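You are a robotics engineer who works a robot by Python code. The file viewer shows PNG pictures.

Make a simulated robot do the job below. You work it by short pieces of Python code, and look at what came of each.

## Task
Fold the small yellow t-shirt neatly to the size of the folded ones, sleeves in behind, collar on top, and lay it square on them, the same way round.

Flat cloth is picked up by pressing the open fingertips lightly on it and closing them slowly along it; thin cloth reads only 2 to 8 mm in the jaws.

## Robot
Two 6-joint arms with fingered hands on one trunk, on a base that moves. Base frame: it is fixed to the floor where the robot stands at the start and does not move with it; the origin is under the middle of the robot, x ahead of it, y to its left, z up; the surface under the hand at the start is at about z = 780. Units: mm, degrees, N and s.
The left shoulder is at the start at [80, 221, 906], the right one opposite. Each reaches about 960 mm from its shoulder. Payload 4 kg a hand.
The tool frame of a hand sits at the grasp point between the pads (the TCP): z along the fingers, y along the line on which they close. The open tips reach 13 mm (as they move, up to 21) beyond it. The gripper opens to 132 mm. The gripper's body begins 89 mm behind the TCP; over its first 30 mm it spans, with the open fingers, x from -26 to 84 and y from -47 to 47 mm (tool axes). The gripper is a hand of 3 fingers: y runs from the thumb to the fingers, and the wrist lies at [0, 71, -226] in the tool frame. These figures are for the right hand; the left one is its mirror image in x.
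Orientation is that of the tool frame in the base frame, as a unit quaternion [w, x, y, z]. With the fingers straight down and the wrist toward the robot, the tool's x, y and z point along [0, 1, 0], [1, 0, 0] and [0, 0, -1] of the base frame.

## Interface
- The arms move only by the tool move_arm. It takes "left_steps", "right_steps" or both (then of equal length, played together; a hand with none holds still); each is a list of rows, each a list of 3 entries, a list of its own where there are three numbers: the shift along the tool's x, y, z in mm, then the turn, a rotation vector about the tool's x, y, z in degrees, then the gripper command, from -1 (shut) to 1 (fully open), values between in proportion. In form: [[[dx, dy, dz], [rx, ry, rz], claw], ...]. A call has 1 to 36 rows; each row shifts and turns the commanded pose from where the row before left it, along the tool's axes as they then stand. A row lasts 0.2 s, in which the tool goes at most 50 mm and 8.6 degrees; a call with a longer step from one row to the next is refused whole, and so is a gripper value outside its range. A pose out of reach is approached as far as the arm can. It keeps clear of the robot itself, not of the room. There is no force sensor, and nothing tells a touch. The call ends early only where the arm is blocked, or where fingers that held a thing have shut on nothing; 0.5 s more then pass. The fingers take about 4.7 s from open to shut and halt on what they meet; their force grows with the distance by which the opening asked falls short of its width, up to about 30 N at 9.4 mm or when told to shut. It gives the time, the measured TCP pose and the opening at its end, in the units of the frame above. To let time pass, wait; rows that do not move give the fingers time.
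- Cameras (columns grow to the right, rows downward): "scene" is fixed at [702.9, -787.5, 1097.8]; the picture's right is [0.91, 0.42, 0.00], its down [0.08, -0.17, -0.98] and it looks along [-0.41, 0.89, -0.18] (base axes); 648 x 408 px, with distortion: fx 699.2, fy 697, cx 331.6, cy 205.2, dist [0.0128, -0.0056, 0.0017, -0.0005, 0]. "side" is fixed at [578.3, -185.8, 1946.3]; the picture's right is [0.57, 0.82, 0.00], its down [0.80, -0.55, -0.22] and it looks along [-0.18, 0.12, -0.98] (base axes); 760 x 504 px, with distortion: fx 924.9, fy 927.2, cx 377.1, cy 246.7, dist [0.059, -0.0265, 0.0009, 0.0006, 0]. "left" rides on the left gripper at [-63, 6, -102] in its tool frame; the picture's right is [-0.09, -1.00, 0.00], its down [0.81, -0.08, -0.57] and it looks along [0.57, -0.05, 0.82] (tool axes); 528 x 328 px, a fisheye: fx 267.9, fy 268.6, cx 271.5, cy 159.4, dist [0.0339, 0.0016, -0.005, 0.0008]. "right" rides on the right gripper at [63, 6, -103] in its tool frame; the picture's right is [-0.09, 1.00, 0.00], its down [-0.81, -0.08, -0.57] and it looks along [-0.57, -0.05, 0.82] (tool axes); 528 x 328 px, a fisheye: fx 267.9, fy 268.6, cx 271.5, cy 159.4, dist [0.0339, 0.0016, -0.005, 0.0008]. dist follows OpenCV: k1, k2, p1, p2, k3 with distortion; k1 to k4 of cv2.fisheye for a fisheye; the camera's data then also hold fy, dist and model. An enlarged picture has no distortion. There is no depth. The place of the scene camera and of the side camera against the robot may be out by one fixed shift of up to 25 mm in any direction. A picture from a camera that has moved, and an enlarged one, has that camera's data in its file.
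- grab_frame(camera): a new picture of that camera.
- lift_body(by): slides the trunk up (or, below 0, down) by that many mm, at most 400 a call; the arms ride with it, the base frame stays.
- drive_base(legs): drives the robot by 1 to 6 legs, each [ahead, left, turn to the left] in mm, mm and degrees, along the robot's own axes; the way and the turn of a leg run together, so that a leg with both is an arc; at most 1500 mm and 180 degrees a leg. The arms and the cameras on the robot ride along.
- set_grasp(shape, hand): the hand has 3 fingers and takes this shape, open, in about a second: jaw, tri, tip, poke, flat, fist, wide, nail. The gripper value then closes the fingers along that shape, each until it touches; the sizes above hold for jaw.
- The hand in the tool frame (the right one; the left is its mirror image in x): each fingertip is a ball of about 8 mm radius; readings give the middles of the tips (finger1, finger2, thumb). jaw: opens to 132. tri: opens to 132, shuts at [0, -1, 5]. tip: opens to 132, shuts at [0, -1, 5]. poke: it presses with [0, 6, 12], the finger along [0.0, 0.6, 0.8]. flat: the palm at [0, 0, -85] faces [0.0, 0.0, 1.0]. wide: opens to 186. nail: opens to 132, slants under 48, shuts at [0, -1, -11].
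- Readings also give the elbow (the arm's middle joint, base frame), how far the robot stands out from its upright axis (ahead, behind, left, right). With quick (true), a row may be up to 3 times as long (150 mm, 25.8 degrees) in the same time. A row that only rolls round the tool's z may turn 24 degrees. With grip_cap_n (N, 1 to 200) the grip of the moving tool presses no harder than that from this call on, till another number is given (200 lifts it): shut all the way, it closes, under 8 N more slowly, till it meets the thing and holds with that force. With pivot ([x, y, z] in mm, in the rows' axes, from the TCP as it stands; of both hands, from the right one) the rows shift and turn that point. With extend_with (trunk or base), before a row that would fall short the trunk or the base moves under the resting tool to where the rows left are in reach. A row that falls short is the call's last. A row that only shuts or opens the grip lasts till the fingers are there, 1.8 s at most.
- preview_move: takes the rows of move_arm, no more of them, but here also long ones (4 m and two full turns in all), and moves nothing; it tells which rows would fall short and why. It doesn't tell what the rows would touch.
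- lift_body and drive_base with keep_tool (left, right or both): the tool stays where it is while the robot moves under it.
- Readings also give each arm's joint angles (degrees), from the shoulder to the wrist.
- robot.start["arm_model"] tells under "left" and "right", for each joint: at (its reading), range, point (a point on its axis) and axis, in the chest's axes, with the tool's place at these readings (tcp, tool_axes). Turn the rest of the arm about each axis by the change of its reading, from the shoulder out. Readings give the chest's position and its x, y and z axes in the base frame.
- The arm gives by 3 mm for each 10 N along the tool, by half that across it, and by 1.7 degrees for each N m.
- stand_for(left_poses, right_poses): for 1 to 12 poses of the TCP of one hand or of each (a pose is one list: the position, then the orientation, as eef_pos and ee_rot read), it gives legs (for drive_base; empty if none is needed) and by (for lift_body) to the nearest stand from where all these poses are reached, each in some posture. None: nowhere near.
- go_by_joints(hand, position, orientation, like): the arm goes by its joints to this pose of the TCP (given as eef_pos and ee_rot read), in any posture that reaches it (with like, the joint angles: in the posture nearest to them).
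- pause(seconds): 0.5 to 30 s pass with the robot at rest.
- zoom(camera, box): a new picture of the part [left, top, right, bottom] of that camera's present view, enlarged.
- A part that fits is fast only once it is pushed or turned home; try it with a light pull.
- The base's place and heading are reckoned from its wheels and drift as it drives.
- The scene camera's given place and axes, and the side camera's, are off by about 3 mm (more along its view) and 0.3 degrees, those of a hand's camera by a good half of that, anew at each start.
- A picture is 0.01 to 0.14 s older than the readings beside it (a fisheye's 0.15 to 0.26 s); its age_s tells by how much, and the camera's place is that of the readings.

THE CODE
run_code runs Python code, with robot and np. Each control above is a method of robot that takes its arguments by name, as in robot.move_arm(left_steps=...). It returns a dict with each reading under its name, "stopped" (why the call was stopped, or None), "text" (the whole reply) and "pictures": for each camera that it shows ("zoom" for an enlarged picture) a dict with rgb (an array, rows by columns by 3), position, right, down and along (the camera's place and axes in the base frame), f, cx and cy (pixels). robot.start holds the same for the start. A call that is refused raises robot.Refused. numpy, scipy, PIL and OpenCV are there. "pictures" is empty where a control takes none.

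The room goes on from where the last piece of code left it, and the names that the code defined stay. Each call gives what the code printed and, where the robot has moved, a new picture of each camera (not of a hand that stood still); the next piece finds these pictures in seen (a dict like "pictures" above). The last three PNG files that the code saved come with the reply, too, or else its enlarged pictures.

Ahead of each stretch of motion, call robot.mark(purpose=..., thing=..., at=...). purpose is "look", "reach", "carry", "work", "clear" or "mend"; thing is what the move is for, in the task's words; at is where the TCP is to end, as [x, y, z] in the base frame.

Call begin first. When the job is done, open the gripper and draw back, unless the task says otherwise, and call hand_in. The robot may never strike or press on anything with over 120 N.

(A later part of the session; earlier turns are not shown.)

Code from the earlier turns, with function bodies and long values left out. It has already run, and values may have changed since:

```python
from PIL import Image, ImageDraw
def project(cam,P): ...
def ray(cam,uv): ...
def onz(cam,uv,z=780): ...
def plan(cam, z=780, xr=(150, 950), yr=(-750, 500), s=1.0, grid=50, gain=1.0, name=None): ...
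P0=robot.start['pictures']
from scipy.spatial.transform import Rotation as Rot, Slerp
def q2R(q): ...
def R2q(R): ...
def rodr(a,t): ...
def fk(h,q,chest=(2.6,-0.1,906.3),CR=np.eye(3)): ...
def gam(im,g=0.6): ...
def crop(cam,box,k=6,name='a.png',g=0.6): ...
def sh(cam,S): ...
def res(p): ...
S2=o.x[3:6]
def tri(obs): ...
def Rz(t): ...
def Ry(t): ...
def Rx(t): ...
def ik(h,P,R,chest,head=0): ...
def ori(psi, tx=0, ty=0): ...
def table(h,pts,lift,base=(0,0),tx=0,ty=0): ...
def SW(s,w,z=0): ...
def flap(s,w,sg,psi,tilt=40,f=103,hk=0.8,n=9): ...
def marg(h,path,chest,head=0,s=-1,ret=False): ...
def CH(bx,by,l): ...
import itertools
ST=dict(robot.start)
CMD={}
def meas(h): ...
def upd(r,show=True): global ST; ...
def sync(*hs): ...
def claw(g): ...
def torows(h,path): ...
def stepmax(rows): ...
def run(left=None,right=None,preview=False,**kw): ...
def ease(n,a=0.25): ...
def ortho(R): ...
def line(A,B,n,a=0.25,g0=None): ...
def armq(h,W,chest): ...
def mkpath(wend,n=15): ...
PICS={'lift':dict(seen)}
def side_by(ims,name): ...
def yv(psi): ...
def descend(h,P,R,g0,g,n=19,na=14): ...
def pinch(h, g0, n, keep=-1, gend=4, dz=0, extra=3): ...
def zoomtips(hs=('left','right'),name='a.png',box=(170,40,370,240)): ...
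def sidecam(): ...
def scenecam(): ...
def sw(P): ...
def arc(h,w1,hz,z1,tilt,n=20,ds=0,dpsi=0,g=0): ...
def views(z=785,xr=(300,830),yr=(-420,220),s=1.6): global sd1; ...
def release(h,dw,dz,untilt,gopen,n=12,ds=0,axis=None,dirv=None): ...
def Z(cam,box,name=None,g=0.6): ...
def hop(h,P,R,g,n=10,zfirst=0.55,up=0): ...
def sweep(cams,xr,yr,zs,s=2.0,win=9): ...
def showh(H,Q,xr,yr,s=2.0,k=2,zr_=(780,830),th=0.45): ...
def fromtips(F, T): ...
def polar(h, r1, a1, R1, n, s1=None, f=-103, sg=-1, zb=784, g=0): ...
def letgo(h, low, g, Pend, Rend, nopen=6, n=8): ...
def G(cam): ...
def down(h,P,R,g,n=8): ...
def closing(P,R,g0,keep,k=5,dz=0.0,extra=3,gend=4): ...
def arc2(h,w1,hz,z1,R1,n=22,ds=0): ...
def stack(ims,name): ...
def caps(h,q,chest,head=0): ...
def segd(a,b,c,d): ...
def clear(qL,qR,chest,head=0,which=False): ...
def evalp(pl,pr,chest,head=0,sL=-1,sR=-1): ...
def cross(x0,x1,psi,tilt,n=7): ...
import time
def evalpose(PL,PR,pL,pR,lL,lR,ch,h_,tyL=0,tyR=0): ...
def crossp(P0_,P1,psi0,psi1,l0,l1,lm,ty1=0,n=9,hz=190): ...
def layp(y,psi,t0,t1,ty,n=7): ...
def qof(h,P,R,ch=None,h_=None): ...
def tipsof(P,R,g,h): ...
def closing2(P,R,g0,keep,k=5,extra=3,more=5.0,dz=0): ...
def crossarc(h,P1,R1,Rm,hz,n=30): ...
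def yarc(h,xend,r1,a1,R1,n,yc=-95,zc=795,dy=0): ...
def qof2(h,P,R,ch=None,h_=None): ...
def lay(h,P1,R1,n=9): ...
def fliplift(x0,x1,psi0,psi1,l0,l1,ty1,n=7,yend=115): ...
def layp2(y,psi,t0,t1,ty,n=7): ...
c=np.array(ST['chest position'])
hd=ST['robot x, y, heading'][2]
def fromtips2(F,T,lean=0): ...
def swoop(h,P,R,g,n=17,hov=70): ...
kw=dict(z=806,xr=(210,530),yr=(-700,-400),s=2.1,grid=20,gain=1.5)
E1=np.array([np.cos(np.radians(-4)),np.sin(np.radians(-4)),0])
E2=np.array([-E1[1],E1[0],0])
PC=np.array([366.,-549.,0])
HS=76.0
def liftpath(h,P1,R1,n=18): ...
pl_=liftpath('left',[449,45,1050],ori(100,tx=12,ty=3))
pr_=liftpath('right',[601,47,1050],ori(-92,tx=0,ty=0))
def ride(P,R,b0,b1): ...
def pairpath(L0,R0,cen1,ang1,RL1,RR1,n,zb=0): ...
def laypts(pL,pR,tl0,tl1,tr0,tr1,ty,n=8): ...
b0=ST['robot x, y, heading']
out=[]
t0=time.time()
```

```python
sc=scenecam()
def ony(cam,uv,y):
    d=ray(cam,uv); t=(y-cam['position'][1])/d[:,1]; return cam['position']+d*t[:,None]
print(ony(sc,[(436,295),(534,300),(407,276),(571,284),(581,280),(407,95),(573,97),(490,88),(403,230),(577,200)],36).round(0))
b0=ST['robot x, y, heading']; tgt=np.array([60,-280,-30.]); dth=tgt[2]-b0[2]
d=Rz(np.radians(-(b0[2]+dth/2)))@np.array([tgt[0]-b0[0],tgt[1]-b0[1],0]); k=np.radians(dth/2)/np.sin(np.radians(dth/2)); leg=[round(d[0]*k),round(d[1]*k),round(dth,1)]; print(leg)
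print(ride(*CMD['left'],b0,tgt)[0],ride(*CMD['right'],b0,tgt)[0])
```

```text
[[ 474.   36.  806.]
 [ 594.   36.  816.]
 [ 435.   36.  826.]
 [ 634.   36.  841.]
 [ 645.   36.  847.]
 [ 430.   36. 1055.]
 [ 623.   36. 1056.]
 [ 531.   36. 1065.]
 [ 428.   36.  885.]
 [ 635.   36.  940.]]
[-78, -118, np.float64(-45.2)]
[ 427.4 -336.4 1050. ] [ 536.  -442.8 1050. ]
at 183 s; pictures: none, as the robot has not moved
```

```python
robot.mark(purpose='carry',thing='folded small yellow t-shirt to the folded ones',at=[427,-336,1050])
r=robot.drive_base(legs=[[-78,-118,-45.2]]); upd(r,False); sync(); upd(r)
c=np.array(ST['chest position']); hd=ST['robot x, y, heading'][2]
cl,cr=G('left'),G('right')
kw=dict(z=808,xr=(210,530),yr=(-700,-400),s=2.1,grid=20,gain=1.5)
side_by([plan(cl,**kw),plan(cr,**kw)],'a.png')
```

```text
t 185.6 stopped None chest [64.2, -282.6, 1583.9] base [61.6, -285.0, -28.3]
left [ 428.8 -328.6 1050.3] gap 13.8 tips [[-11.9, 11.0, 4.1], [11.9, 9.9, 2.5], [0.6, -8.3, 0.5]] q [-4.8, -24.1, 0.0, 128.2, 38.7, -91.8, 91.4]  err [0. 0. 0.] 0.0 deg
right [ 540.  -430.7 1050.5] gap 12.7 tips [[11.9, 7.9, 2.5], [-12.6, 7.5, 3.3], [0.1, -7.2, 0.5]] q [-32.7, 12.8, 0.0, 91.8, 25.6, -73.4, 139.2]  err [0. 0. 0.] 0.0 deg
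at 186 s; pictures: scene, right, left, side, a.png
```

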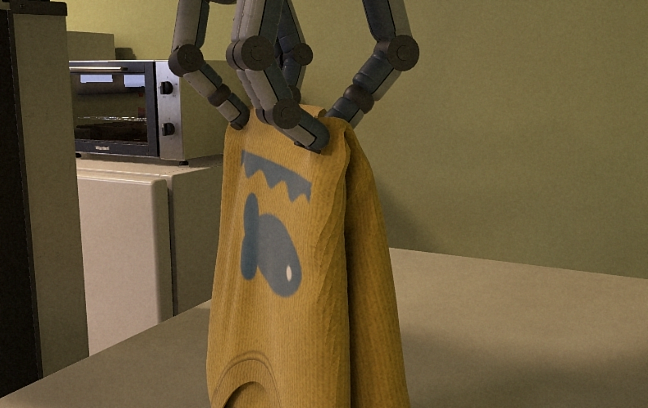

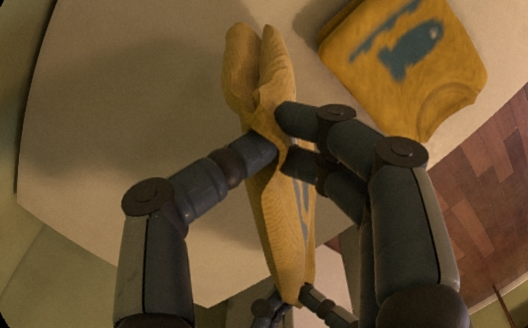

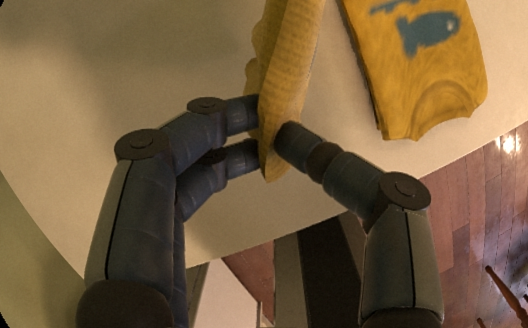

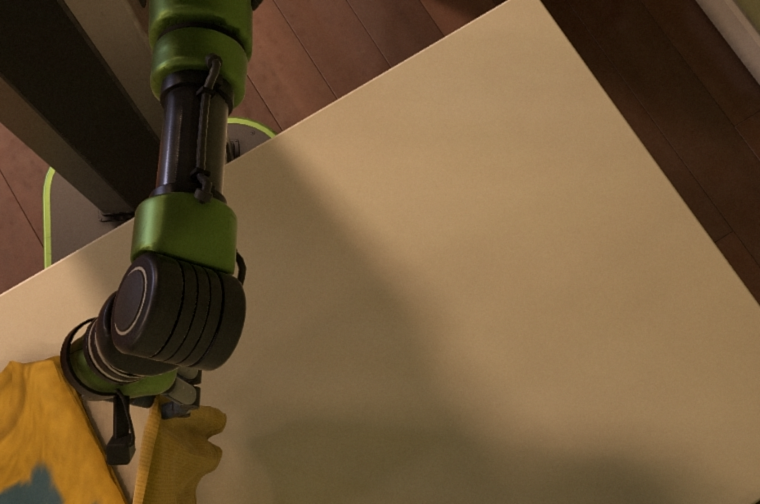

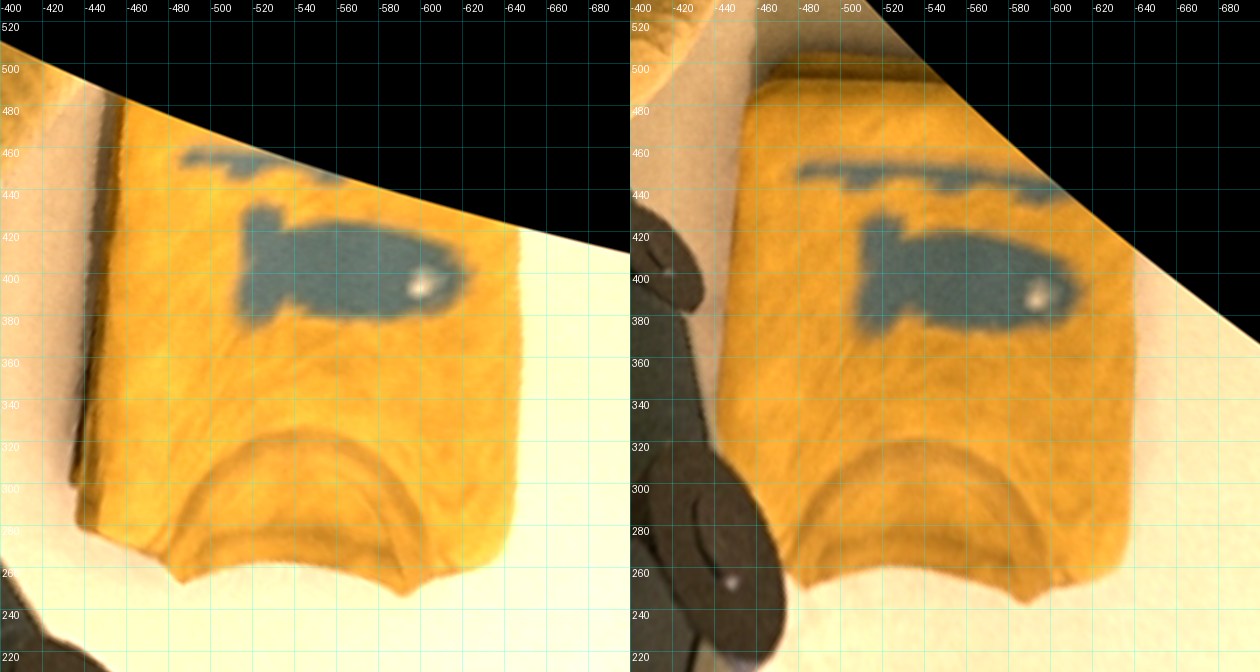

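```python
E1=np.array([np.cos(np.radians(-3.7)),np.sin(np.radians(-3.7)),0]); E2=np.array([-E1[1],E1[0],0]); PC=np.array([368.,-545.5,0])
HS=76.0; ANG=-94.4
def pairpose(u,v,z,tl,tr,pL=12,pR=178,ty=8):
    cen=PC+E1*u+E2*v+[0,0,z]; d=np.array([np.cos(np.radians(ANG)),np.sin(np.radians(ANG)),0])*HS
    return (cen-d,ori(pL,tx=tl,ty=-ty),0),(cen+d,ori(pR,tx=tr,ty=ty),0)
SL,SR=pairpose(-180,9,1024,33,18)
def carrypath(n=26):
    L0,R0=CMD['left'],CMD['right']; cen0=(L0[0]+R0[0])/2; d=R0[0]-L0[0]; a0=np.degrees(np.arctan2(d[1],d[0])); h0=np.linalg.norm(d)/2
    cen1=(SL[0]+SR[0])/2; m1=np.array([400,-400,1090.]); m2=np.array([175,-520,1125.])
    sl=Slerp([0,1],Rot.from_matrix([L0[1],SL[1]])); sr=Slerp([0,1],Rot.from_matrix([R0[1],SR[1]])); A=[];B=[]
    for t in ease(n,0.3):
        t=min(t,1); cen=(1-t)**3*cen0+3*t*(1-t)**2*m1+3*t*t*(1-t)*m2+t**3*cen1; k=min(1,t/0.85); k=k*k*(3-2*k)
        a=np.radians(a0+(ANG-a0)*k); u=np.array([np.cos(a),np.sin(a),0])*(h0+(HS-h0)*t)
        A.append((cen-u,sl(k).as_matrix(),0)); B.append((cen+u,sr(k).as_matrix(),0))
    return A,B
pl_,pr_=carrypath(); print(evalp(pl_,pr_,c,hd),stepmax(torows('left',pl_)),stepmax(torows('right',pr_)))
print(np.round([np.r_[a[0],b[0][:2]] for a,b in zip(pl_,pr_)][::2]))
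from scipy.interpolate import PchipInterpolator
WP=np.array([[-180,9,1024,33,18],[-110,9,1022,30,15],[-58,8.5,1008,27,11],[-32,8,978,23,7],[2,7,936,17,1],[48,5,884,10,-8],[86,3,846,5,-14],[104,2,836,4,-16]])
dd=np.r_[0,np.cumsum(np.linalg.norm(np.diff(WP[:,:3],axis=0),axis=1))]; FW=PchipInterpolator(dd,WP)
def layseg(d0,d1,n):
    X=[pairpose(*FW(d0+(d1-d0)*min(t,1))) for t in ease(n,0.2)]; return [x[0] for x in X],[x[1] for x in X]
A,B=layseg(0,dd[-1],30); print(dd,evalp(A,B,c,hd))
print(robot.preview_move(left_steps=torows('left',pl_),right_steps=torows('right',pr_))['text'])
```

```text
(np.float64(9.058206287841557), np.float64(8.68365939434392), np.float64(6.451992335305718)) (np.float64(18.8), np.float64(4.9)) (np.float64(31.5), np.float64(4.9))
[[ 428. -329. 1051.  539. -431.]
 [ 421. -331. 1054.  531. -433.]
 [ 405. -335. 1061.  513. -440.]
 [ 380. -342. 1070.  481. -454.]
 [ 346. -353. 1080.  431. -478.]
 [ 312. -367. 1087.  376. -505.]
 [ 281. -385. 1090.  319. -531.]
 [ 252. -404. 1088.  267. -555.]
 [ 227. -423. 1080.  224. -574.]
 [ 207. -437. 1065.  195. -589.]
 [ 196. -445. 1048.  185. -597.]
 [ 194. -448. 1033.  183. -600.]
 [ 195. -449. 1025.  183. -601.]]
[  0.   70.  123.9 163.6 217.6 287.1 340.9 361.5] (np.float64(24.605655838287333), np.float64(15.472876685319505), np.float64(10.271957689327053))
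right hand would fall short: row 16, 17, 18, 19, 20, 21, 22, 23, 24 (row 16: the arm would meet the robot's body; short by 5.0 mm and 1.0 degrees; the last pose is in reach with the trunk moved by -650.0 mm; with extend_with the robot looks for a place from which the rows are in reach)
left fingertips at the last pose, as now bent (base frame): [[208.0, -459.0, 1028.0], [204.0, -436.0, 1023.0], [189.0, -451.0, 1020.0]]
right fingertips at the last pose, as now bent (base frame): [[177.0, -612.0, 1017.0], [177.0, -588.0, 1020.0], [190.0, -601.0, 1026.0]]
at 187 s; pictures: scene, side
```

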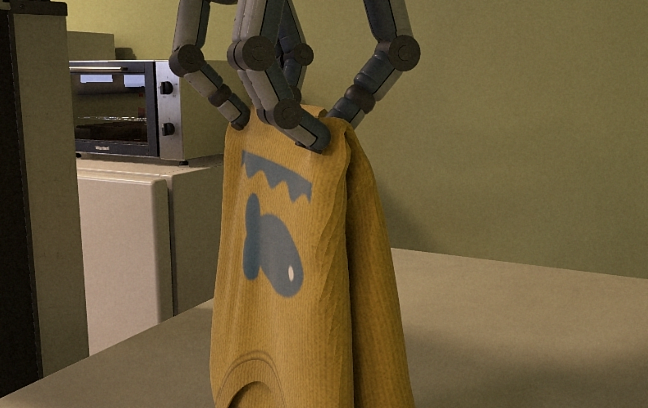

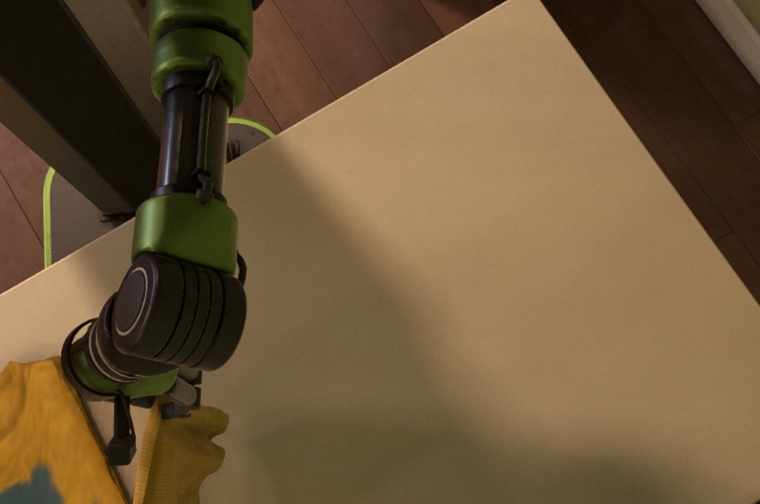

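```python
def elbow_local(h,path):
    m,qs=marg(h,[p[:2] for p in path],c,hd,ret=True)
    return None if qs is None else np.array([fk(h,q,(0,0,0))[2][3] for q in qs])
print(elbow_local('right',pr_)[12:].round(0).tolist())
def colclear(h,path):
    e=elbow_local(h,path)
    if e is None: return -99
    dx=np.maximum(e[:,0]+95,0); dy=np.maximum(np.abs(e[:,1])-135,0); return np.hypot(dx,dy).min()
out=[]
for u0,tr,pR,tyR,tl,pL in itertools.product((-180,-165),(10,0,-10,-20),(178,190,200),(8,0,-8),(33,25),(12,)):
    SL=pairpose(u0,9,1024,tl,tr,pL=pL,ty=10)[0]; SR=pairpose(u0,9,1024,tl,tr,pR=pR,ty=tyR)[1]
    A,B=carrypath(12); e=evalp(A,B,c,hd)
    if e[2] is not None: out.append((round(min(e[0],e[1],e[2]/1.2,(colclear('right',B)-62)/2),1),u0,tr,pR,tyR,tl,np.round(e).tolist(),round(colclear('right',B))))
out.sort(key=lambda x:-x[0])
for o in out[:12]: print(o)
```

```text
[[-67.0, -245.0, -347.0], [-100.0, -229.0, -332.0], [-125.0, -200.0, -317.0], [-136.0, -160.0, -304.0], [-130.0, -115.0, -296.0], [-111.0, -77.0, -293.0], [-90.0, -54.0, -294.0], [-75.0, -45.0, -296.0], [-66.0, -41.0, -299.0], [-61.0, -41.0, -301.0], [-59.0, -41.0, -302.0], [-58.0, -42.0, -303.0], [-58.0, -43.0, -303.0], [-58.0, -44.0, -304.0]]
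(np.float64(9.0), -180, -20, 190, 0, 25, [9.0, 12.0, 22.0], 83)
(np.float64(9.0), -180, -20, 190, -8, 25, [9.0, 11.0, 11.0], 105)
(np.float64(9.0), -180, -20, 200, 8, 25, [9.0, 13.0, 22.0], 81)
(np.float64(9.0), -180, -20, 200, 0, 25, [9.0, 13.0, 22.0], 81)
(np.float64(9.0), -180, -20, 200, -8, 25, [9.0, 11.0, 12.0], 97)
(np.float64(9.0), -165, -20, 178, 8, 25, [9.0, 9.0, 22.0], 87)
(np.float64(9.0), -165, -20, 190, 8, 25, [9.0, 14.0, 22.0], 88)
(np.float64(9.0), -165, -20, 190, 0, 25, [9.0, 12.0, 22.0], 92)
(np.float64(9.0), -165, -20, 190, -8, 25, [9.0, 11.0, 11.0], 109)
(np.float64(9.0), -165, -20, 200, 8, 25, [9.0, 13.0, 22.0], 92)
(np.float64(9.0), -165, -20, 200, 0, 25, [9.0, 13.0, 22.0], 91)
(np.float64(9.0), -165, -20, 200, -8, 25, [9.0, 12.0, 12.0], 103)
at 187 s; pictures: none, as the robot has not moved
```

```python
def pairpose(u,v,z,tl,tr,pL=12,pR=188,tyL=9,tyR=2):
    cen=PC+E1*u+E2*v+[0,0,z]; d=np.array([np.cos(np.radians(ANG)),np.sin(np.radians(ANG)),0])*HS
    return (cen-d,ori(pL,tx=tl,ty=-tyL),0),(cen+d,ori(pR,tx=tr,ty=tyR),0)
for tl in (25,18,12):
    SL,SR=pairpose(-175,9,1024,tl,-18); A,B=carrypath(14); print(tl,evalp(A,B,c,hd),colclear('right',B),marg('left',[SL[:2]],c,hd))
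WP=np.array([[-175,9,1024,20,-18],[-110,9,1022,18,-18],[-58,8.5,1008,16,-18],[-32,8,978,13,-18],[2,7,936,9,-18],[48,5,884,3,-19],[86,3,846,0,-20],[104,2,836,-1,-20]])
dd=np.r_[0,np.cumsum(np.linalg.norm(np.diff(WP[:,:3],axis=0),axis=1))]; FW=PchipInterpolator(dd,WP)
A,B=layseg(0,dd[-1],20); print(evalp(A,B,c,hd),colclear('right',B)); print([round(marg('left',[a[:2]],c,hd)) for a in A],[round(marg('right',[a[:2]],c,hd)) for a in B])
SL,SR=pairpose(*WP[0]); pl_,pr_=carrypath(24); print(stepmax(torows('left',pl_)),stepmax(torows('right',pr_)))
print(robot.preview_move(left_steps=torows('left',pl_+A[1::2]),right_steps=torows('right',pr_+B[1::2]))['text'])
```

```text
25 (np.float64(9.038328205430645), np.float64(11.536972094814274), np.float64(21.76380413126474)) 77.59236400991577 29.023202715450992
18 (np.float64(9.308182298740348), np.float64(11.536972094814274), np.float64(21.34799437751471)) 77.59236400991577 27.981483114265146
12 (np.float64(9.700847466114112), np.float64(11.536972094814274), np.float64(19.476839926425463)) 77.59236400991577 27.825758667158524
(np.float64(23.13821969321259), np.float64(18.226190822483403), np.float64(19.683684873104554)) 79.76575680425667
[28, 28, 28, 28, 26, 25, 24, 23, 23, 24, 24, 24, 23, 23, 24, 25, 26, 27, 25, 24] [18, 19, 20, 22, 23, 21, 20, 19, 20, 20, 20, 20, 20, 20, 21, 21, 22, 23, 20, 18]
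(np.float64(20.3), np.float64(4.8)) (np.float64(34.1), np.float64(4.3))
every row is in reach
left fingertips at the last pose, as now bent (base frame): [[491.0, -484.0, 833.0], [485.0, -461.0, 830.0], [470.0, -476.0, 836.0]]
right fingertips at the last pose, as now bent (base frame): [[459.0, -640.0, 835.0], [456.0, -616.0, 837.0], [473.0, -626.0, 834.0]]
at 187 s; pictures: scene, side
```

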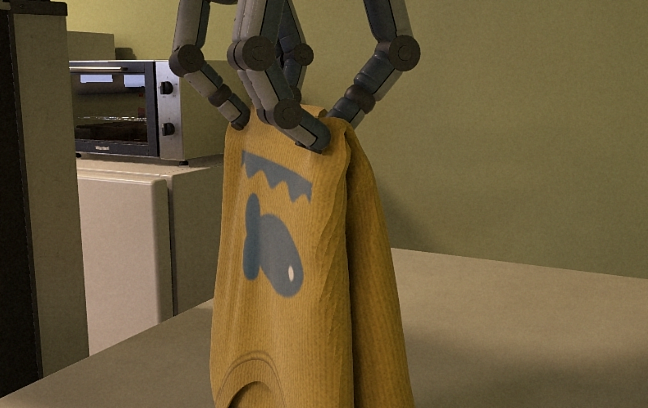

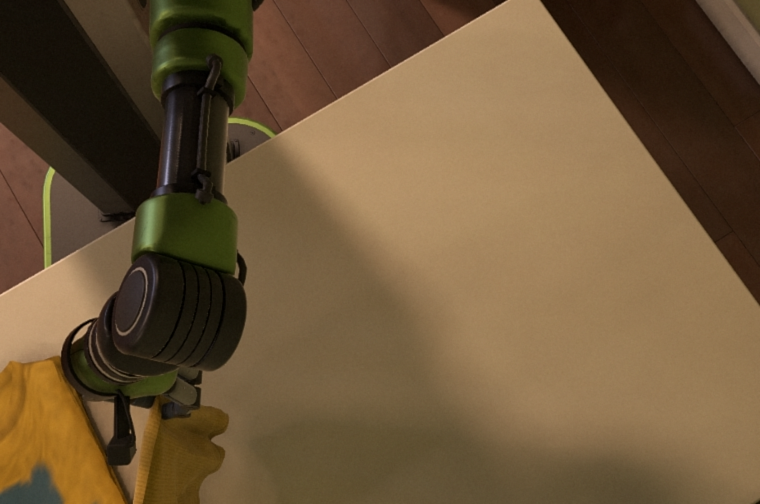

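```python
WP[:,3]=[8,7,5,3,0,-4,-7,-8]; FW=PchipInterpolator(dd,WP)
A,B=layseg(0,dd[-1],20); e1=evalp(A,B,c,hd)
SL,SR=pairpose(*WP[0]); pl_,pr_=carrypath(24); e2=evalp(pl_,pr_,c,hd); print(e1,e2)
txt=robot.preview_move(left_steps=torows('left',pl_+A[1::2]),right_steps=torows('right',pr_+B[1::2]))['text']; print(txt)
if txt.startswith('every row'):
    robot.mark(purpose='carry',thing='folded small yellow t-shirt onto the folded ones',at=SL[0].round(0).tolist())
    r=run(left=pl_,right=pr_)
    zoomtips(name='b.png',box=(90,0,440,328))
```

```text
(np.float64(11.289344469187071), np.float64(18.226190822483403), np.float64(19.836231352038226)) (np.float64(10.071263971445916), np.float64(11.303497330685104), np.float64(19.660884922538564))
every row is in reach
left fingertips at the last pose, as now bent (base frame): [[490.0, -485.0, 832.0], [485.0, -461.0, 830.0], [470.0, -476.0, 837.0]]
right fingertips at the last pose, as now bent (base frame): [[459.0, -640.0, 835.0], [456.0, -616.0, 837.0], [473.0, -626.0, 834.0]]
t 192.6 stopped None chest [63.0, -282.6, 1583.9] base [61.5, -285.0, -28.3]
left [ 199.9 -450.2 1023.5] gap 13.2 tips [[-11.9, 11.0, 4.1], [11.9, 9.9, 2.5], [0.6, -8.3, 0.5]] q [-61.9, -16.2, 0.0, 118.9, 31.0, -85.8, 101.3]  err [ 0.1 -0.8 -0.5] 0.3 deg
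right [ 188.9 -601.3 1023.8] gap 12.4 tips [[11.9, 7.9, 2.5], [-12.7, 6.5, 3.4], [-0.3, -6.9, -0.5]] q [3.9, -29.1, 0.0, 129.1, 17.2, -85.1, 142.0]  err [ 0.8 -0.3 -0.2] 0.2 deg
at 193 s; pictures: scene, right, left, side, b.png
```

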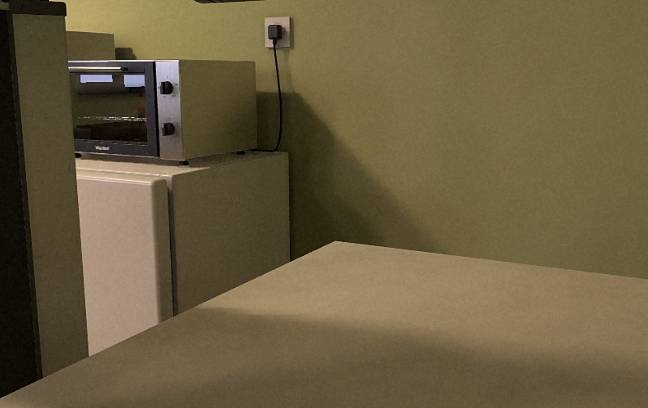

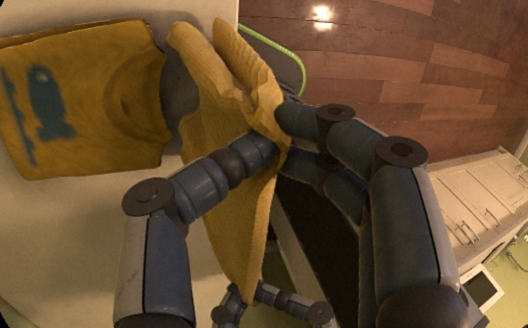

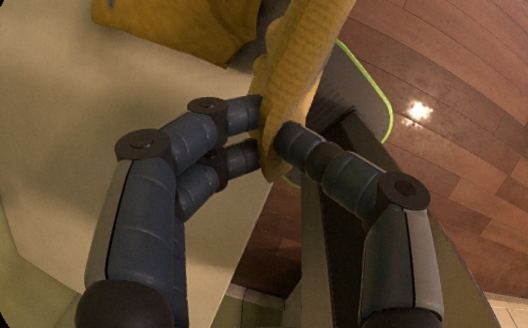

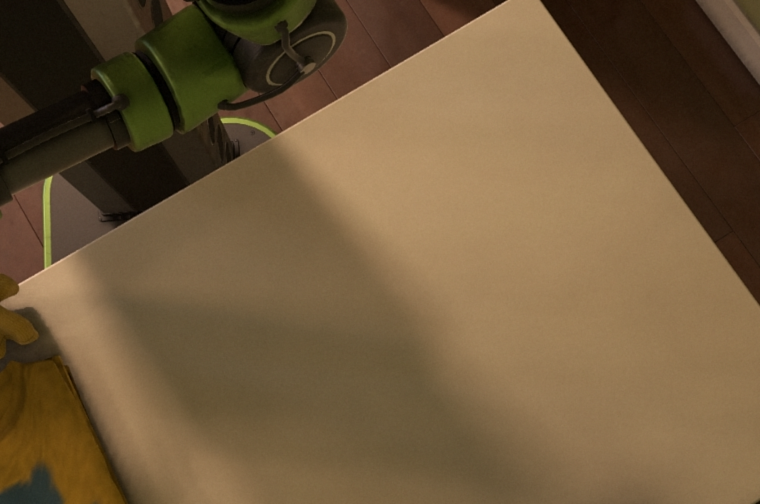

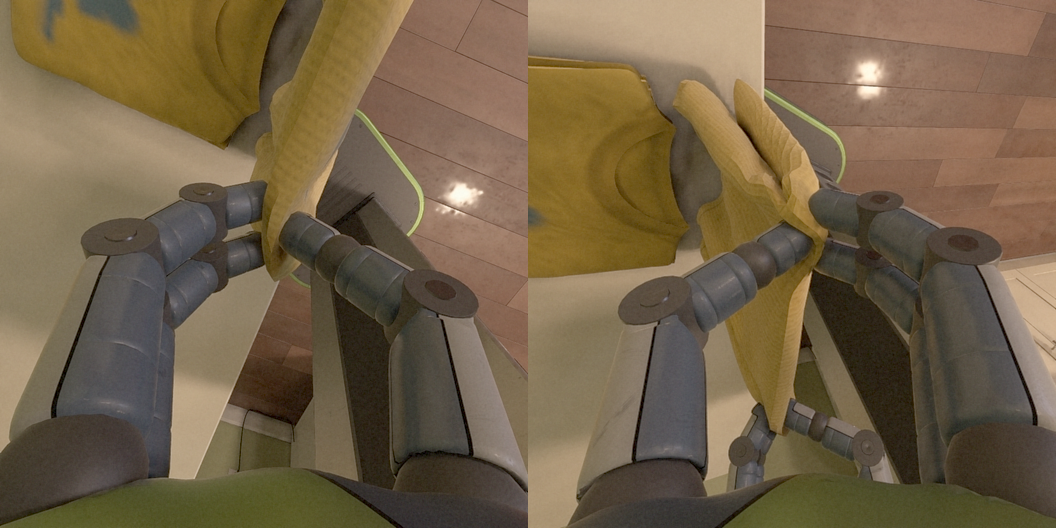

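```python
zsd,a=Z('side',(0,260,110,400)); zsd=sh(zsd,S2); zr,b=Z('right',(130,0,270,190)); zl,d=Z('left',(200,0,320,120)); side_by([a.crop((100,0,660,505)),b],'a.png'); d.save('b.png')
print(zsd['rgb'].shape)
```

```text
(505, 760, 3)
at 194 s; pictures: a.png, b.png
```

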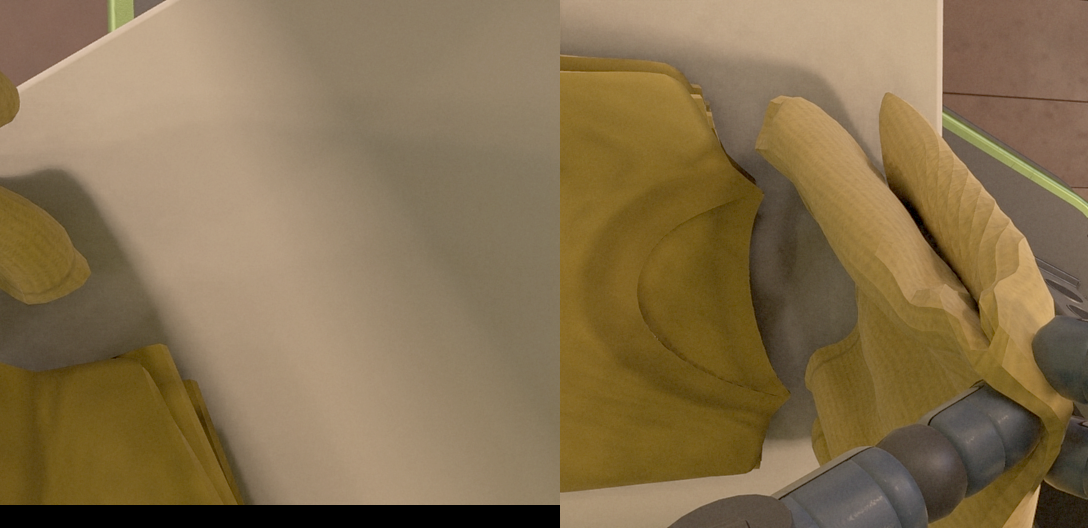

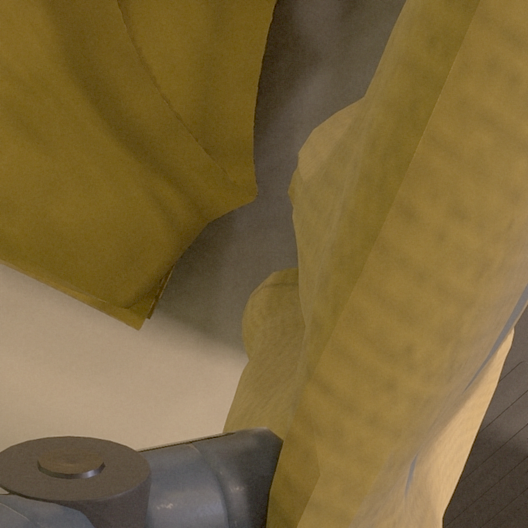

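```python
print(tri([(zsd,(190,272)),(zl,(243,340))]),tri([(zsd,(125,303)),(zl,(275,273))]))
WP=np.array([[-175,9,1024,8,-18],[-152,9,1011,8,-18],[-110,9,1008,7,-18],[-58,8.5,998,5,-18],[-30,8,972,3,-18],[3,7,934,0,-18],[48,5,884,-4,-19],[86,3,846,-7,-20],[104,2,836,-8,-20]],float)
dd=np.r_[0,np.cumsum(np.linalg.norm(np.diff(WP[:,:3],axis=0),axis=1))]; FW=PchipInterpolator(dd,WP)
pl_,pr_=layseg(0,dd[5],18); print(evalp(pl_,pr_,c,hd))
r=run(left=pl_,right=pr_)
zsd,a=Z('side',(0,260,240,504),'a.png')
zoomtips(name='b.png',box=(90,0,440,328))
```

```text
(array([ 241.1, -445.1,  805.2]), [np.float64(1.4), np.float64(1.4)]) (array([ 237.5, -467.8,  805.5]), [np.float64(0.9), np.float64(0.9)])
(np.float64(17.352600728063777), np.float64(18.339068535873963), np.float64(19.834499201517005))
t 197.6 stopped None chest [64.7, -283.5, 1583.9] base [61.5, -285.0, -28.3]
left [ 378.5 -463.4  933.8] gap 13.2 tips [[-11.9, 11.0, 4.1], [11.9, 9.9, 2.5], [0.6, -8.3, 0.5]] q [-25.7, -3.8, 0.0, 91.4, 41.4, -97.3, 65.0]  err [ 1.2 -0.5 -0.2] 0.3 deg
right [ 366.6 -615.1  934.5] gap 12.4 tips [[11.9, 7.9, 2.5], [-12.7, 6.5, 3.4], [-0.3, -6.9, -0.5]] q [-9.4, -3.0, 0.0, 93.2, 13.9, -72.2, 152.4]  err [ 1.  -0.6  0.5] 0.2 deg
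at 198 s; pictures: scene, right, left, side, a.png, b.png
```

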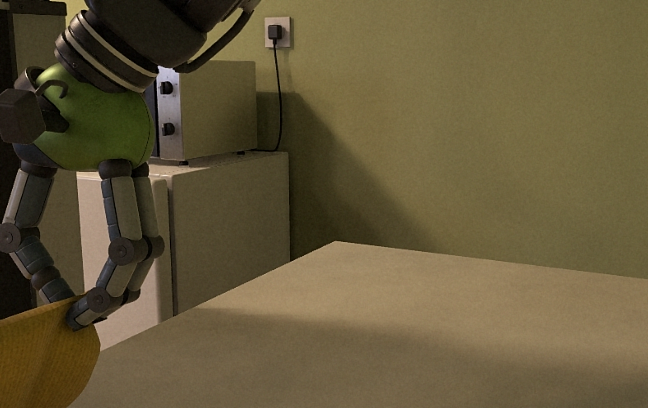

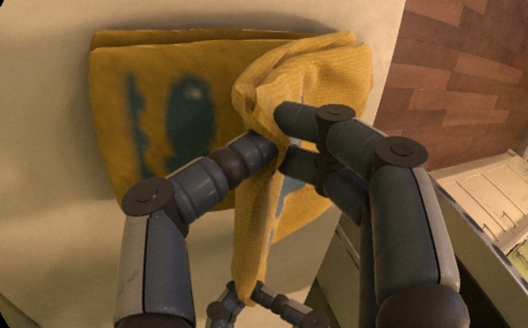

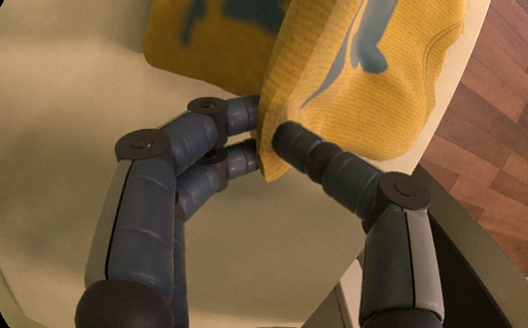

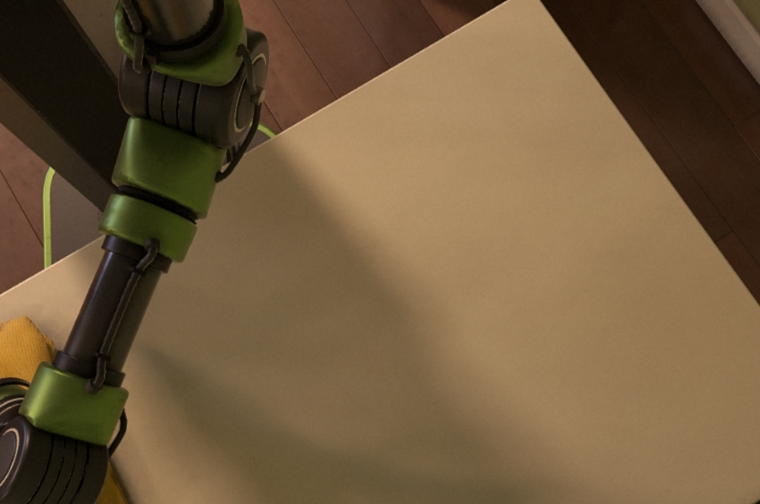

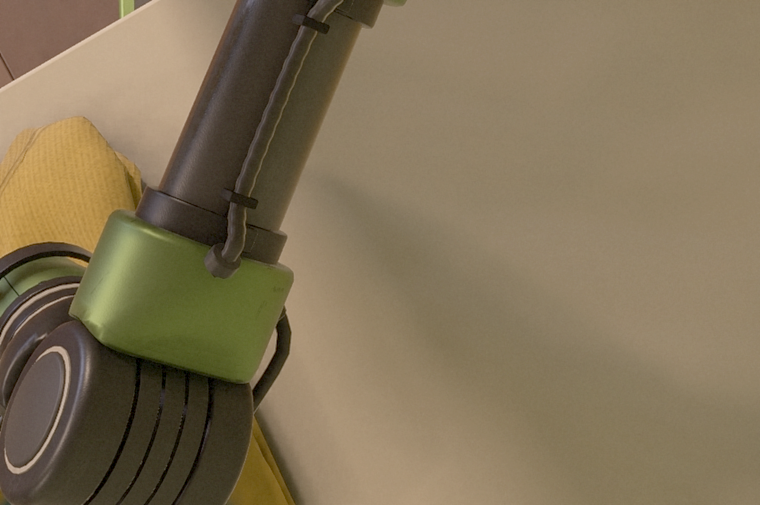

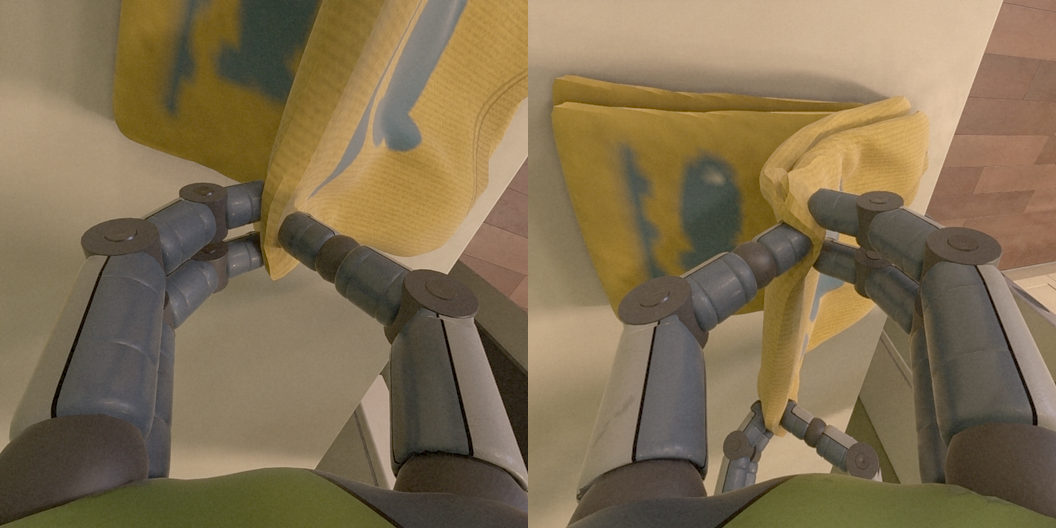

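```python
import inspect
print(WP,dd)
pl_,pr_=layseg(dd[5],dd[-1],14)
print(evalp(pl_,pr_,c,hd))
print(pl_[-1][0],pr_[-1][0])
print(CMD)
```

```text
[[-175.     9.  1024.     8.   -18. ]
 [-152.     9.  1011.     8.   -18. ]
 [-110.     9.  1008.     7.   -18. ]
 [ -58.     8.5  998.     5.   -18. ]
 [ -30.     8.   972.     3.   -18. ]
 [   3.     7.   934.     0.   -18. ]
 [  48.     5.   884.    -4.   -19. ]
 [  86.     3.   846.    -7.   -20. ]
 [ 104.     2.   836.    -8.   -20. ]] [  0.   26.4  68.5 121.5 159.7 210.  277.3 331.1 351.7]
(np.float64(11.289344469187071), np.float64(18.451264363149377), np.float64(23.761125741781534))
[ 477.7 -474.4  836. ] [ 466.1 -626.   836. ]
{'left': (array([ 377.3, -462.9,  934. ]), array([[-0.2,  1. ,  0. ],
       [ 1. ,  0.2, -0.2],
       [-0.2, -0. , -1. ]])), 'right': (array([ 365.6, -614.5,  934. ]), array([[ 0.1, -0.9, -0.3],
       [-1. , -0.1,  0. ],
       [-0.1,  0.3, -1. ]]))}
at 198 s; pictures: none, as the robot has not moved
```

```python
robot.mark(purpose='carry',thing='small yellow t-shirt',at=[466,-626,836])
pl_,pr_=layseg(dd[5],dd[7]+4,11)
r=run(left=pl_,right=pr_)
L=G('left');Rr=G('right');S=sidecam()
a=plan(Rr,z=825,xr=(180,560),yr=(-720,-380),s=2,name='pr.png')
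b=plan(L,z=825,xr=(180,560),yr=(-720,-380),s=2,name='pl.png')
d=plan(S,z=825,xr=(180,560),yr=(-720,-380),s=2,name='ps.png')
```

```text
t 200.4 stopped None chest [65.0, -283.5, 1583.9] base [61.5, -285.0, -28.3]
left [ 463.7 -472.5  843.5] gap 13.2 tips [[-11.9, 11.0, 4.1], [11.4, 9.5, 3.4], [0.6, -8.3, 0.5]] q [-14.4, 16.7, 0.0, 47.9, 41.9, -92.5, 43.1]  err [ 0.6  0.2 -0.3] 0.1 deg
right [ 452.2 -624.4  844.3] gap 12.4 tips [[11.9, 7.9, 2.5], [-12.7, 6.5, 3.4], [-0.3, -6.9, -0.5]] q [-12.2, 16.8, 0.0, 52.8, 14.9, -53.1, 150.1]  err [ 0.8 -0.2  0.5] 0.2 deg
at 200 s; pictures: scene, right, left, side, pr.png, pl.png, ps.png
```

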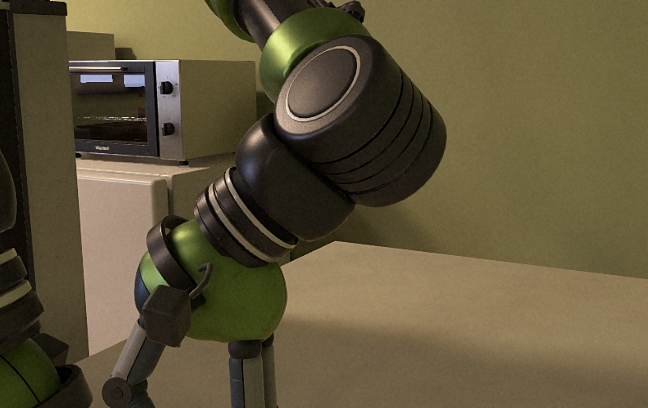

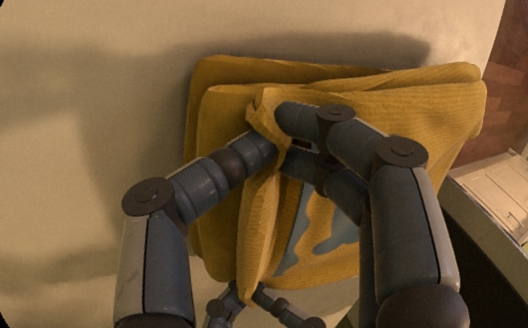

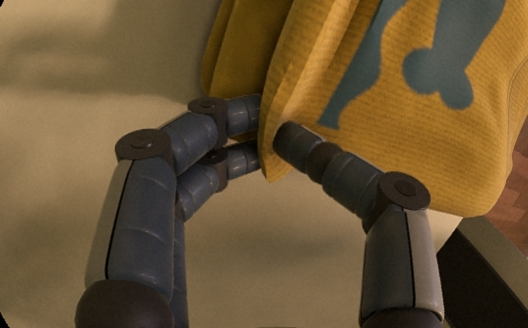

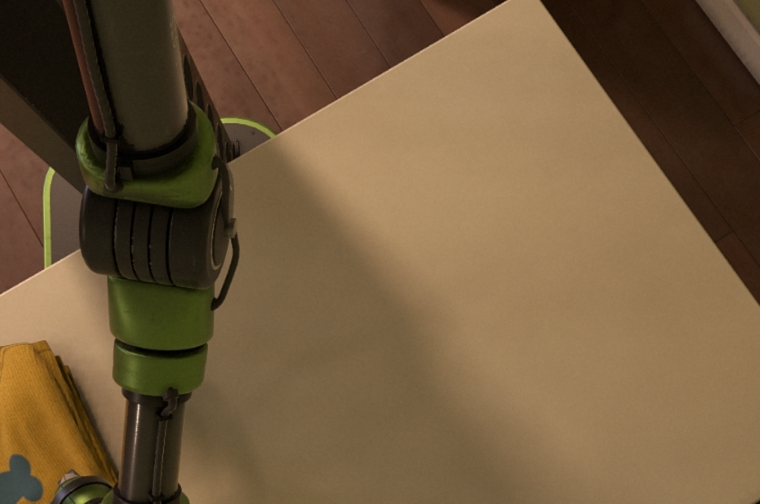

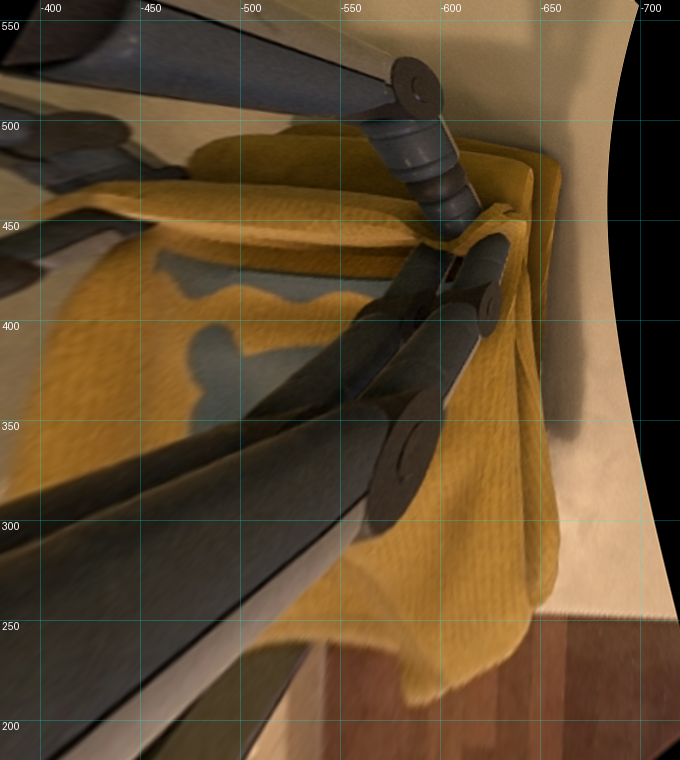

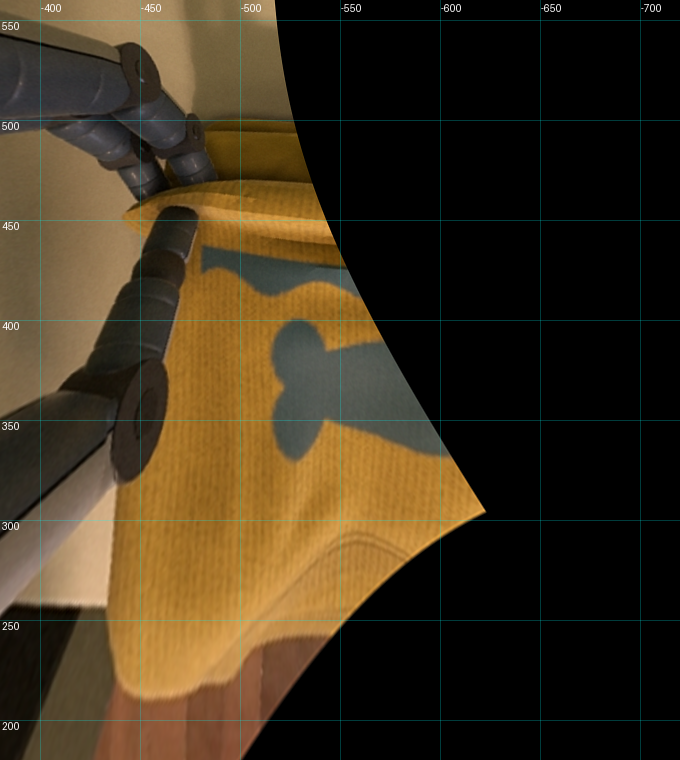

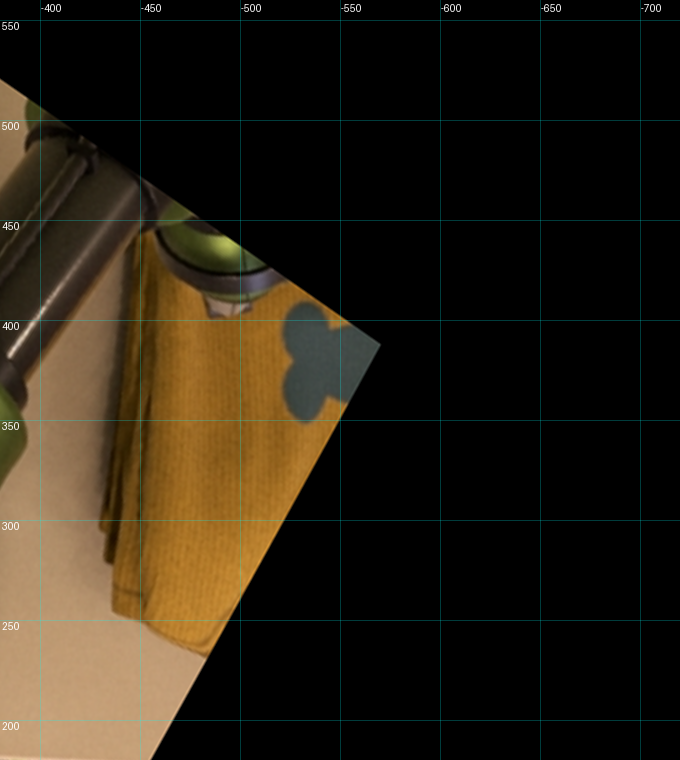

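```python
cS,_=Z('side',(0,320,200,504),'zs.png')
cR,_=Z('right',(150,30,510,300),'zr.png')
cL,_=Z('left',(170,0,528,260),'zl.png')
for k in (cS,cR,cL): print(k['position'],k['rgb'].shape)
```

```text
[ 578.3 -185.8 1946.3] (505, 760, 3)
[ 489.2 -690.3  937.4] (528, 528, 3)
[ 495.1 -515.8  950.7] (528, 528, 3)
at 200 s; pictures: zs.png, zr.png, zl.png
```

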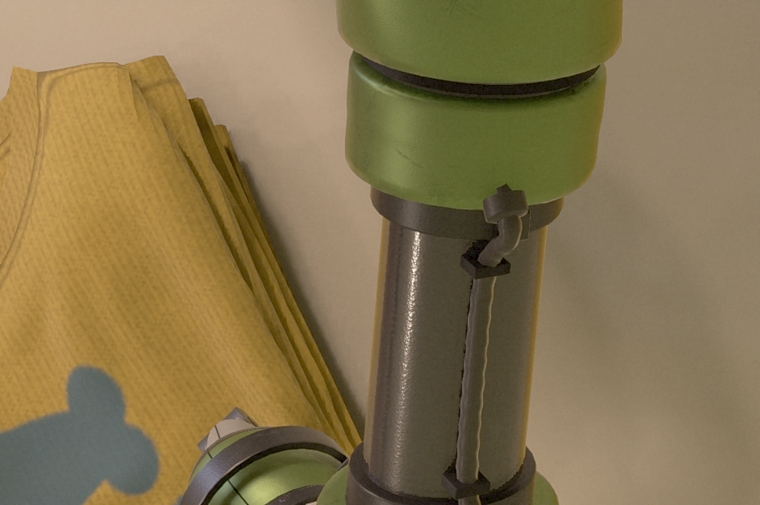

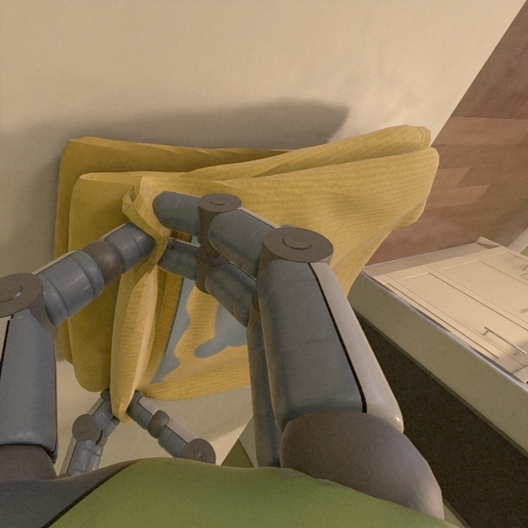

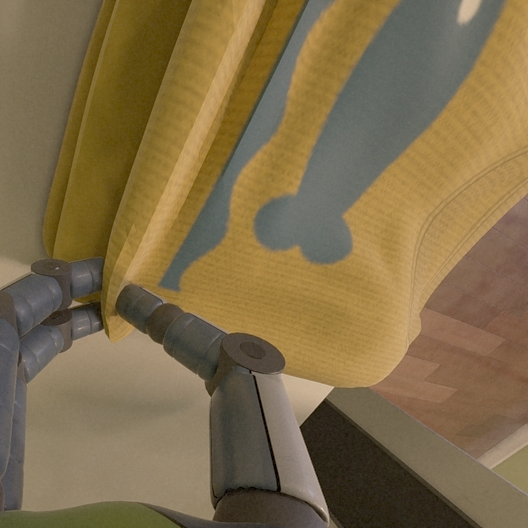

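```python
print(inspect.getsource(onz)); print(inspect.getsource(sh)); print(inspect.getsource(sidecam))
def uvp(P): 
    d=np.array(P)-PC; return np.round([d@E1,d@E2,P[2]],1)
for nm,cam,uv,z in [('top far right',cR,(80,176),806),('low far right',cR,(72,140),791),('top far mid',cR,(71,240),806),('low far mid',cR,(56,240),791),('top far left',cR,(85,388),806),
   ('top right edge',cR,(120,174),806),('low right edge',cR,(200,148),791),
   ('L top far',cL,(58,240),806),('L top far2',cL,(120,10),806),('L low far',cL,(44,230),791),('L low far2',cL,(105,10),791),
   ('pk R neck',cR,(418,220),825),('pk R sh',cR,(436,150),825),('pk R hem',cR,(428,128),815),('pk L sh',cL,(370,385),825),('pk L neck',cL,(418,330),825)]:
    P=onz(cam,uv,z); print(nm,np.round(P,1),uvp(P))
cS2=sh(cS,S2)
for nm,uv,z in [('neck L',(14,68),822),('sh L',(122,64),825),('hem corner',(163,56),818),('pile top corner',(204,99),806),('pile 2',(226,126),795),('edge a',(230,250),825),('edge b',(315,415),828),('pile e',(345,430),806)]:
    P=onz(cS2,uv,z); print(nm,np.round(P,1),uvp(P))
```

```text
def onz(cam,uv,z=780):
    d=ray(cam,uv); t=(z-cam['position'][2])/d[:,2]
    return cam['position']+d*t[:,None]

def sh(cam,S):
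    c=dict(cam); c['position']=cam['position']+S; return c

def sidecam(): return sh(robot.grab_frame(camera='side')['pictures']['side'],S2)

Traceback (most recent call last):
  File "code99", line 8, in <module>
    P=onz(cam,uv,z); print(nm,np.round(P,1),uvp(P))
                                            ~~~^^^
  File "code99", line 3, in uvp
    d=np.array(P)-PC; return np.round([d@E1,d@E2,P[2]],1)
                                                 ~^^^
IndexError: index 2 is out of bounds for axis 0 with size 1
at 200 s; pictures: none, as the robot has not moved
```

```python
def oz(cam,uv,z): return onz(cam,uv,z)[0]
for nm,cam,uv,z in [('top far right',cR,(80,176),806),('low far right',cR,(72,140),791),('top far mid',cR,(71,240),806),('low far mid',cR,(56,240),791),('top far left',cR,(85,388),806),
   ('top right edge',cR,(120,174),806),('low right edge',cR,(200,148),791),
   ('L top far',cL,(58,240),806),('L top far2',cL,(120,10),806),('L low far',cL,(44,230),791),('L low far2',cL,(105,10),791),
   ('pk R neck',cR,(418,220),825),('pk R sh',cR,(436,150),825),('pk R hem',cR,(428,128),815),('pk L sh',cL,(370,385),825),('pk L neck',cL,(418,330),825)]:
    P=oz(cam,uv,z); print(nm,np.round(P,1),uvp(P))
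cS2=sh(cS,S2)
for nm,uv,z in [('neck L',(14,68),822),('sh L',(122,64),825),('hem corner',(163,56),818),('pile top corner',(204,99),806),('pile 2',(226,126),795),('edge a',(230,250),825),('edge b',(315,415),828),('pile e',(345,430),806)]:
    P=oz(cS2,uv,z); print(nm,np.round(P,1),uvp(P))
print(uvp(tri([(cS2,(93,372)),(cL,(272,250))])) if 0 else '')
```

```text
top far right [ 473.6 -637.5  806. ] [111.3 -85.  806. ]
low far right [ 473.9 -650.   791. ] [112.4 -97.4 791. ]
top far mid [ 481.8 -602.2  806. ] [117.2 -49.2 806. ]
low far mid [ 489.4 -593.7  791. ] [124.3 -40.3 791. ]
top far left [ 487.4 -448.2  806. ] [112.9 104.8 806. ]
top right edge [ 454.  -636.8  806. ] [ 91.7 -85.6 806. ]
low right edge [ 401.8 -642.3  791. ] [ 40.  -94.4 791. ]
L top far [ 492.9 -487.2  806. ] [120.9  66.2 806. ]
L top far2 [ 486.4 -580.3  806. ] [120.4 -27.1 806. ]
L low far [ 501.4 -487.7  791. ] [129.4  66.2 791. ]
L low far2 [ 491.7 -584.6  791. ] [126.  -31.1 791. ]
pk R neck [ 204.8 -583.3  825. ] [-160.4  -48.2  825. ]
pk R sh [ 243.4 -642.5  825. ] [-118.1 -104.9  825. ]
pk R hem [ 246.4 -654.   815. ] [-114.3 -116.1  815. ]
pk L sh [ 219.2 -439.6  825. ] [-155.3   96.   825. ]
pk L neck [ 222.1 -494.3  825. ] [-148.9   41.7  825. ]
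neck L [ 222.8 -492.4  822. ] [-148.4   43.7  822. ]
sh L [ 248.7 -452.1  825. ] [-125.1   85.5  825. ]
hem corner [ 253.6 -437.3  818. ] [-121.1  100.6  818. ]
pile top corner [ 276.6 -434.6  806. ] [-98.4 104.7 806. ]
pile 2 [ 289.4 -435.1  795. ] [-85.6 105.1 795. ]
edge a [ 343.9 -453.7  825. ] [-30.   90.1 825. ]
edge b [ 423.7 -458.1  828. ] [ 50.   90.8 828. ]
pile e [ 433.  -456.1  806. ] [ 59.1  93.4 806. ]

at 200 s; pictures: none, as the robot has not moved
```

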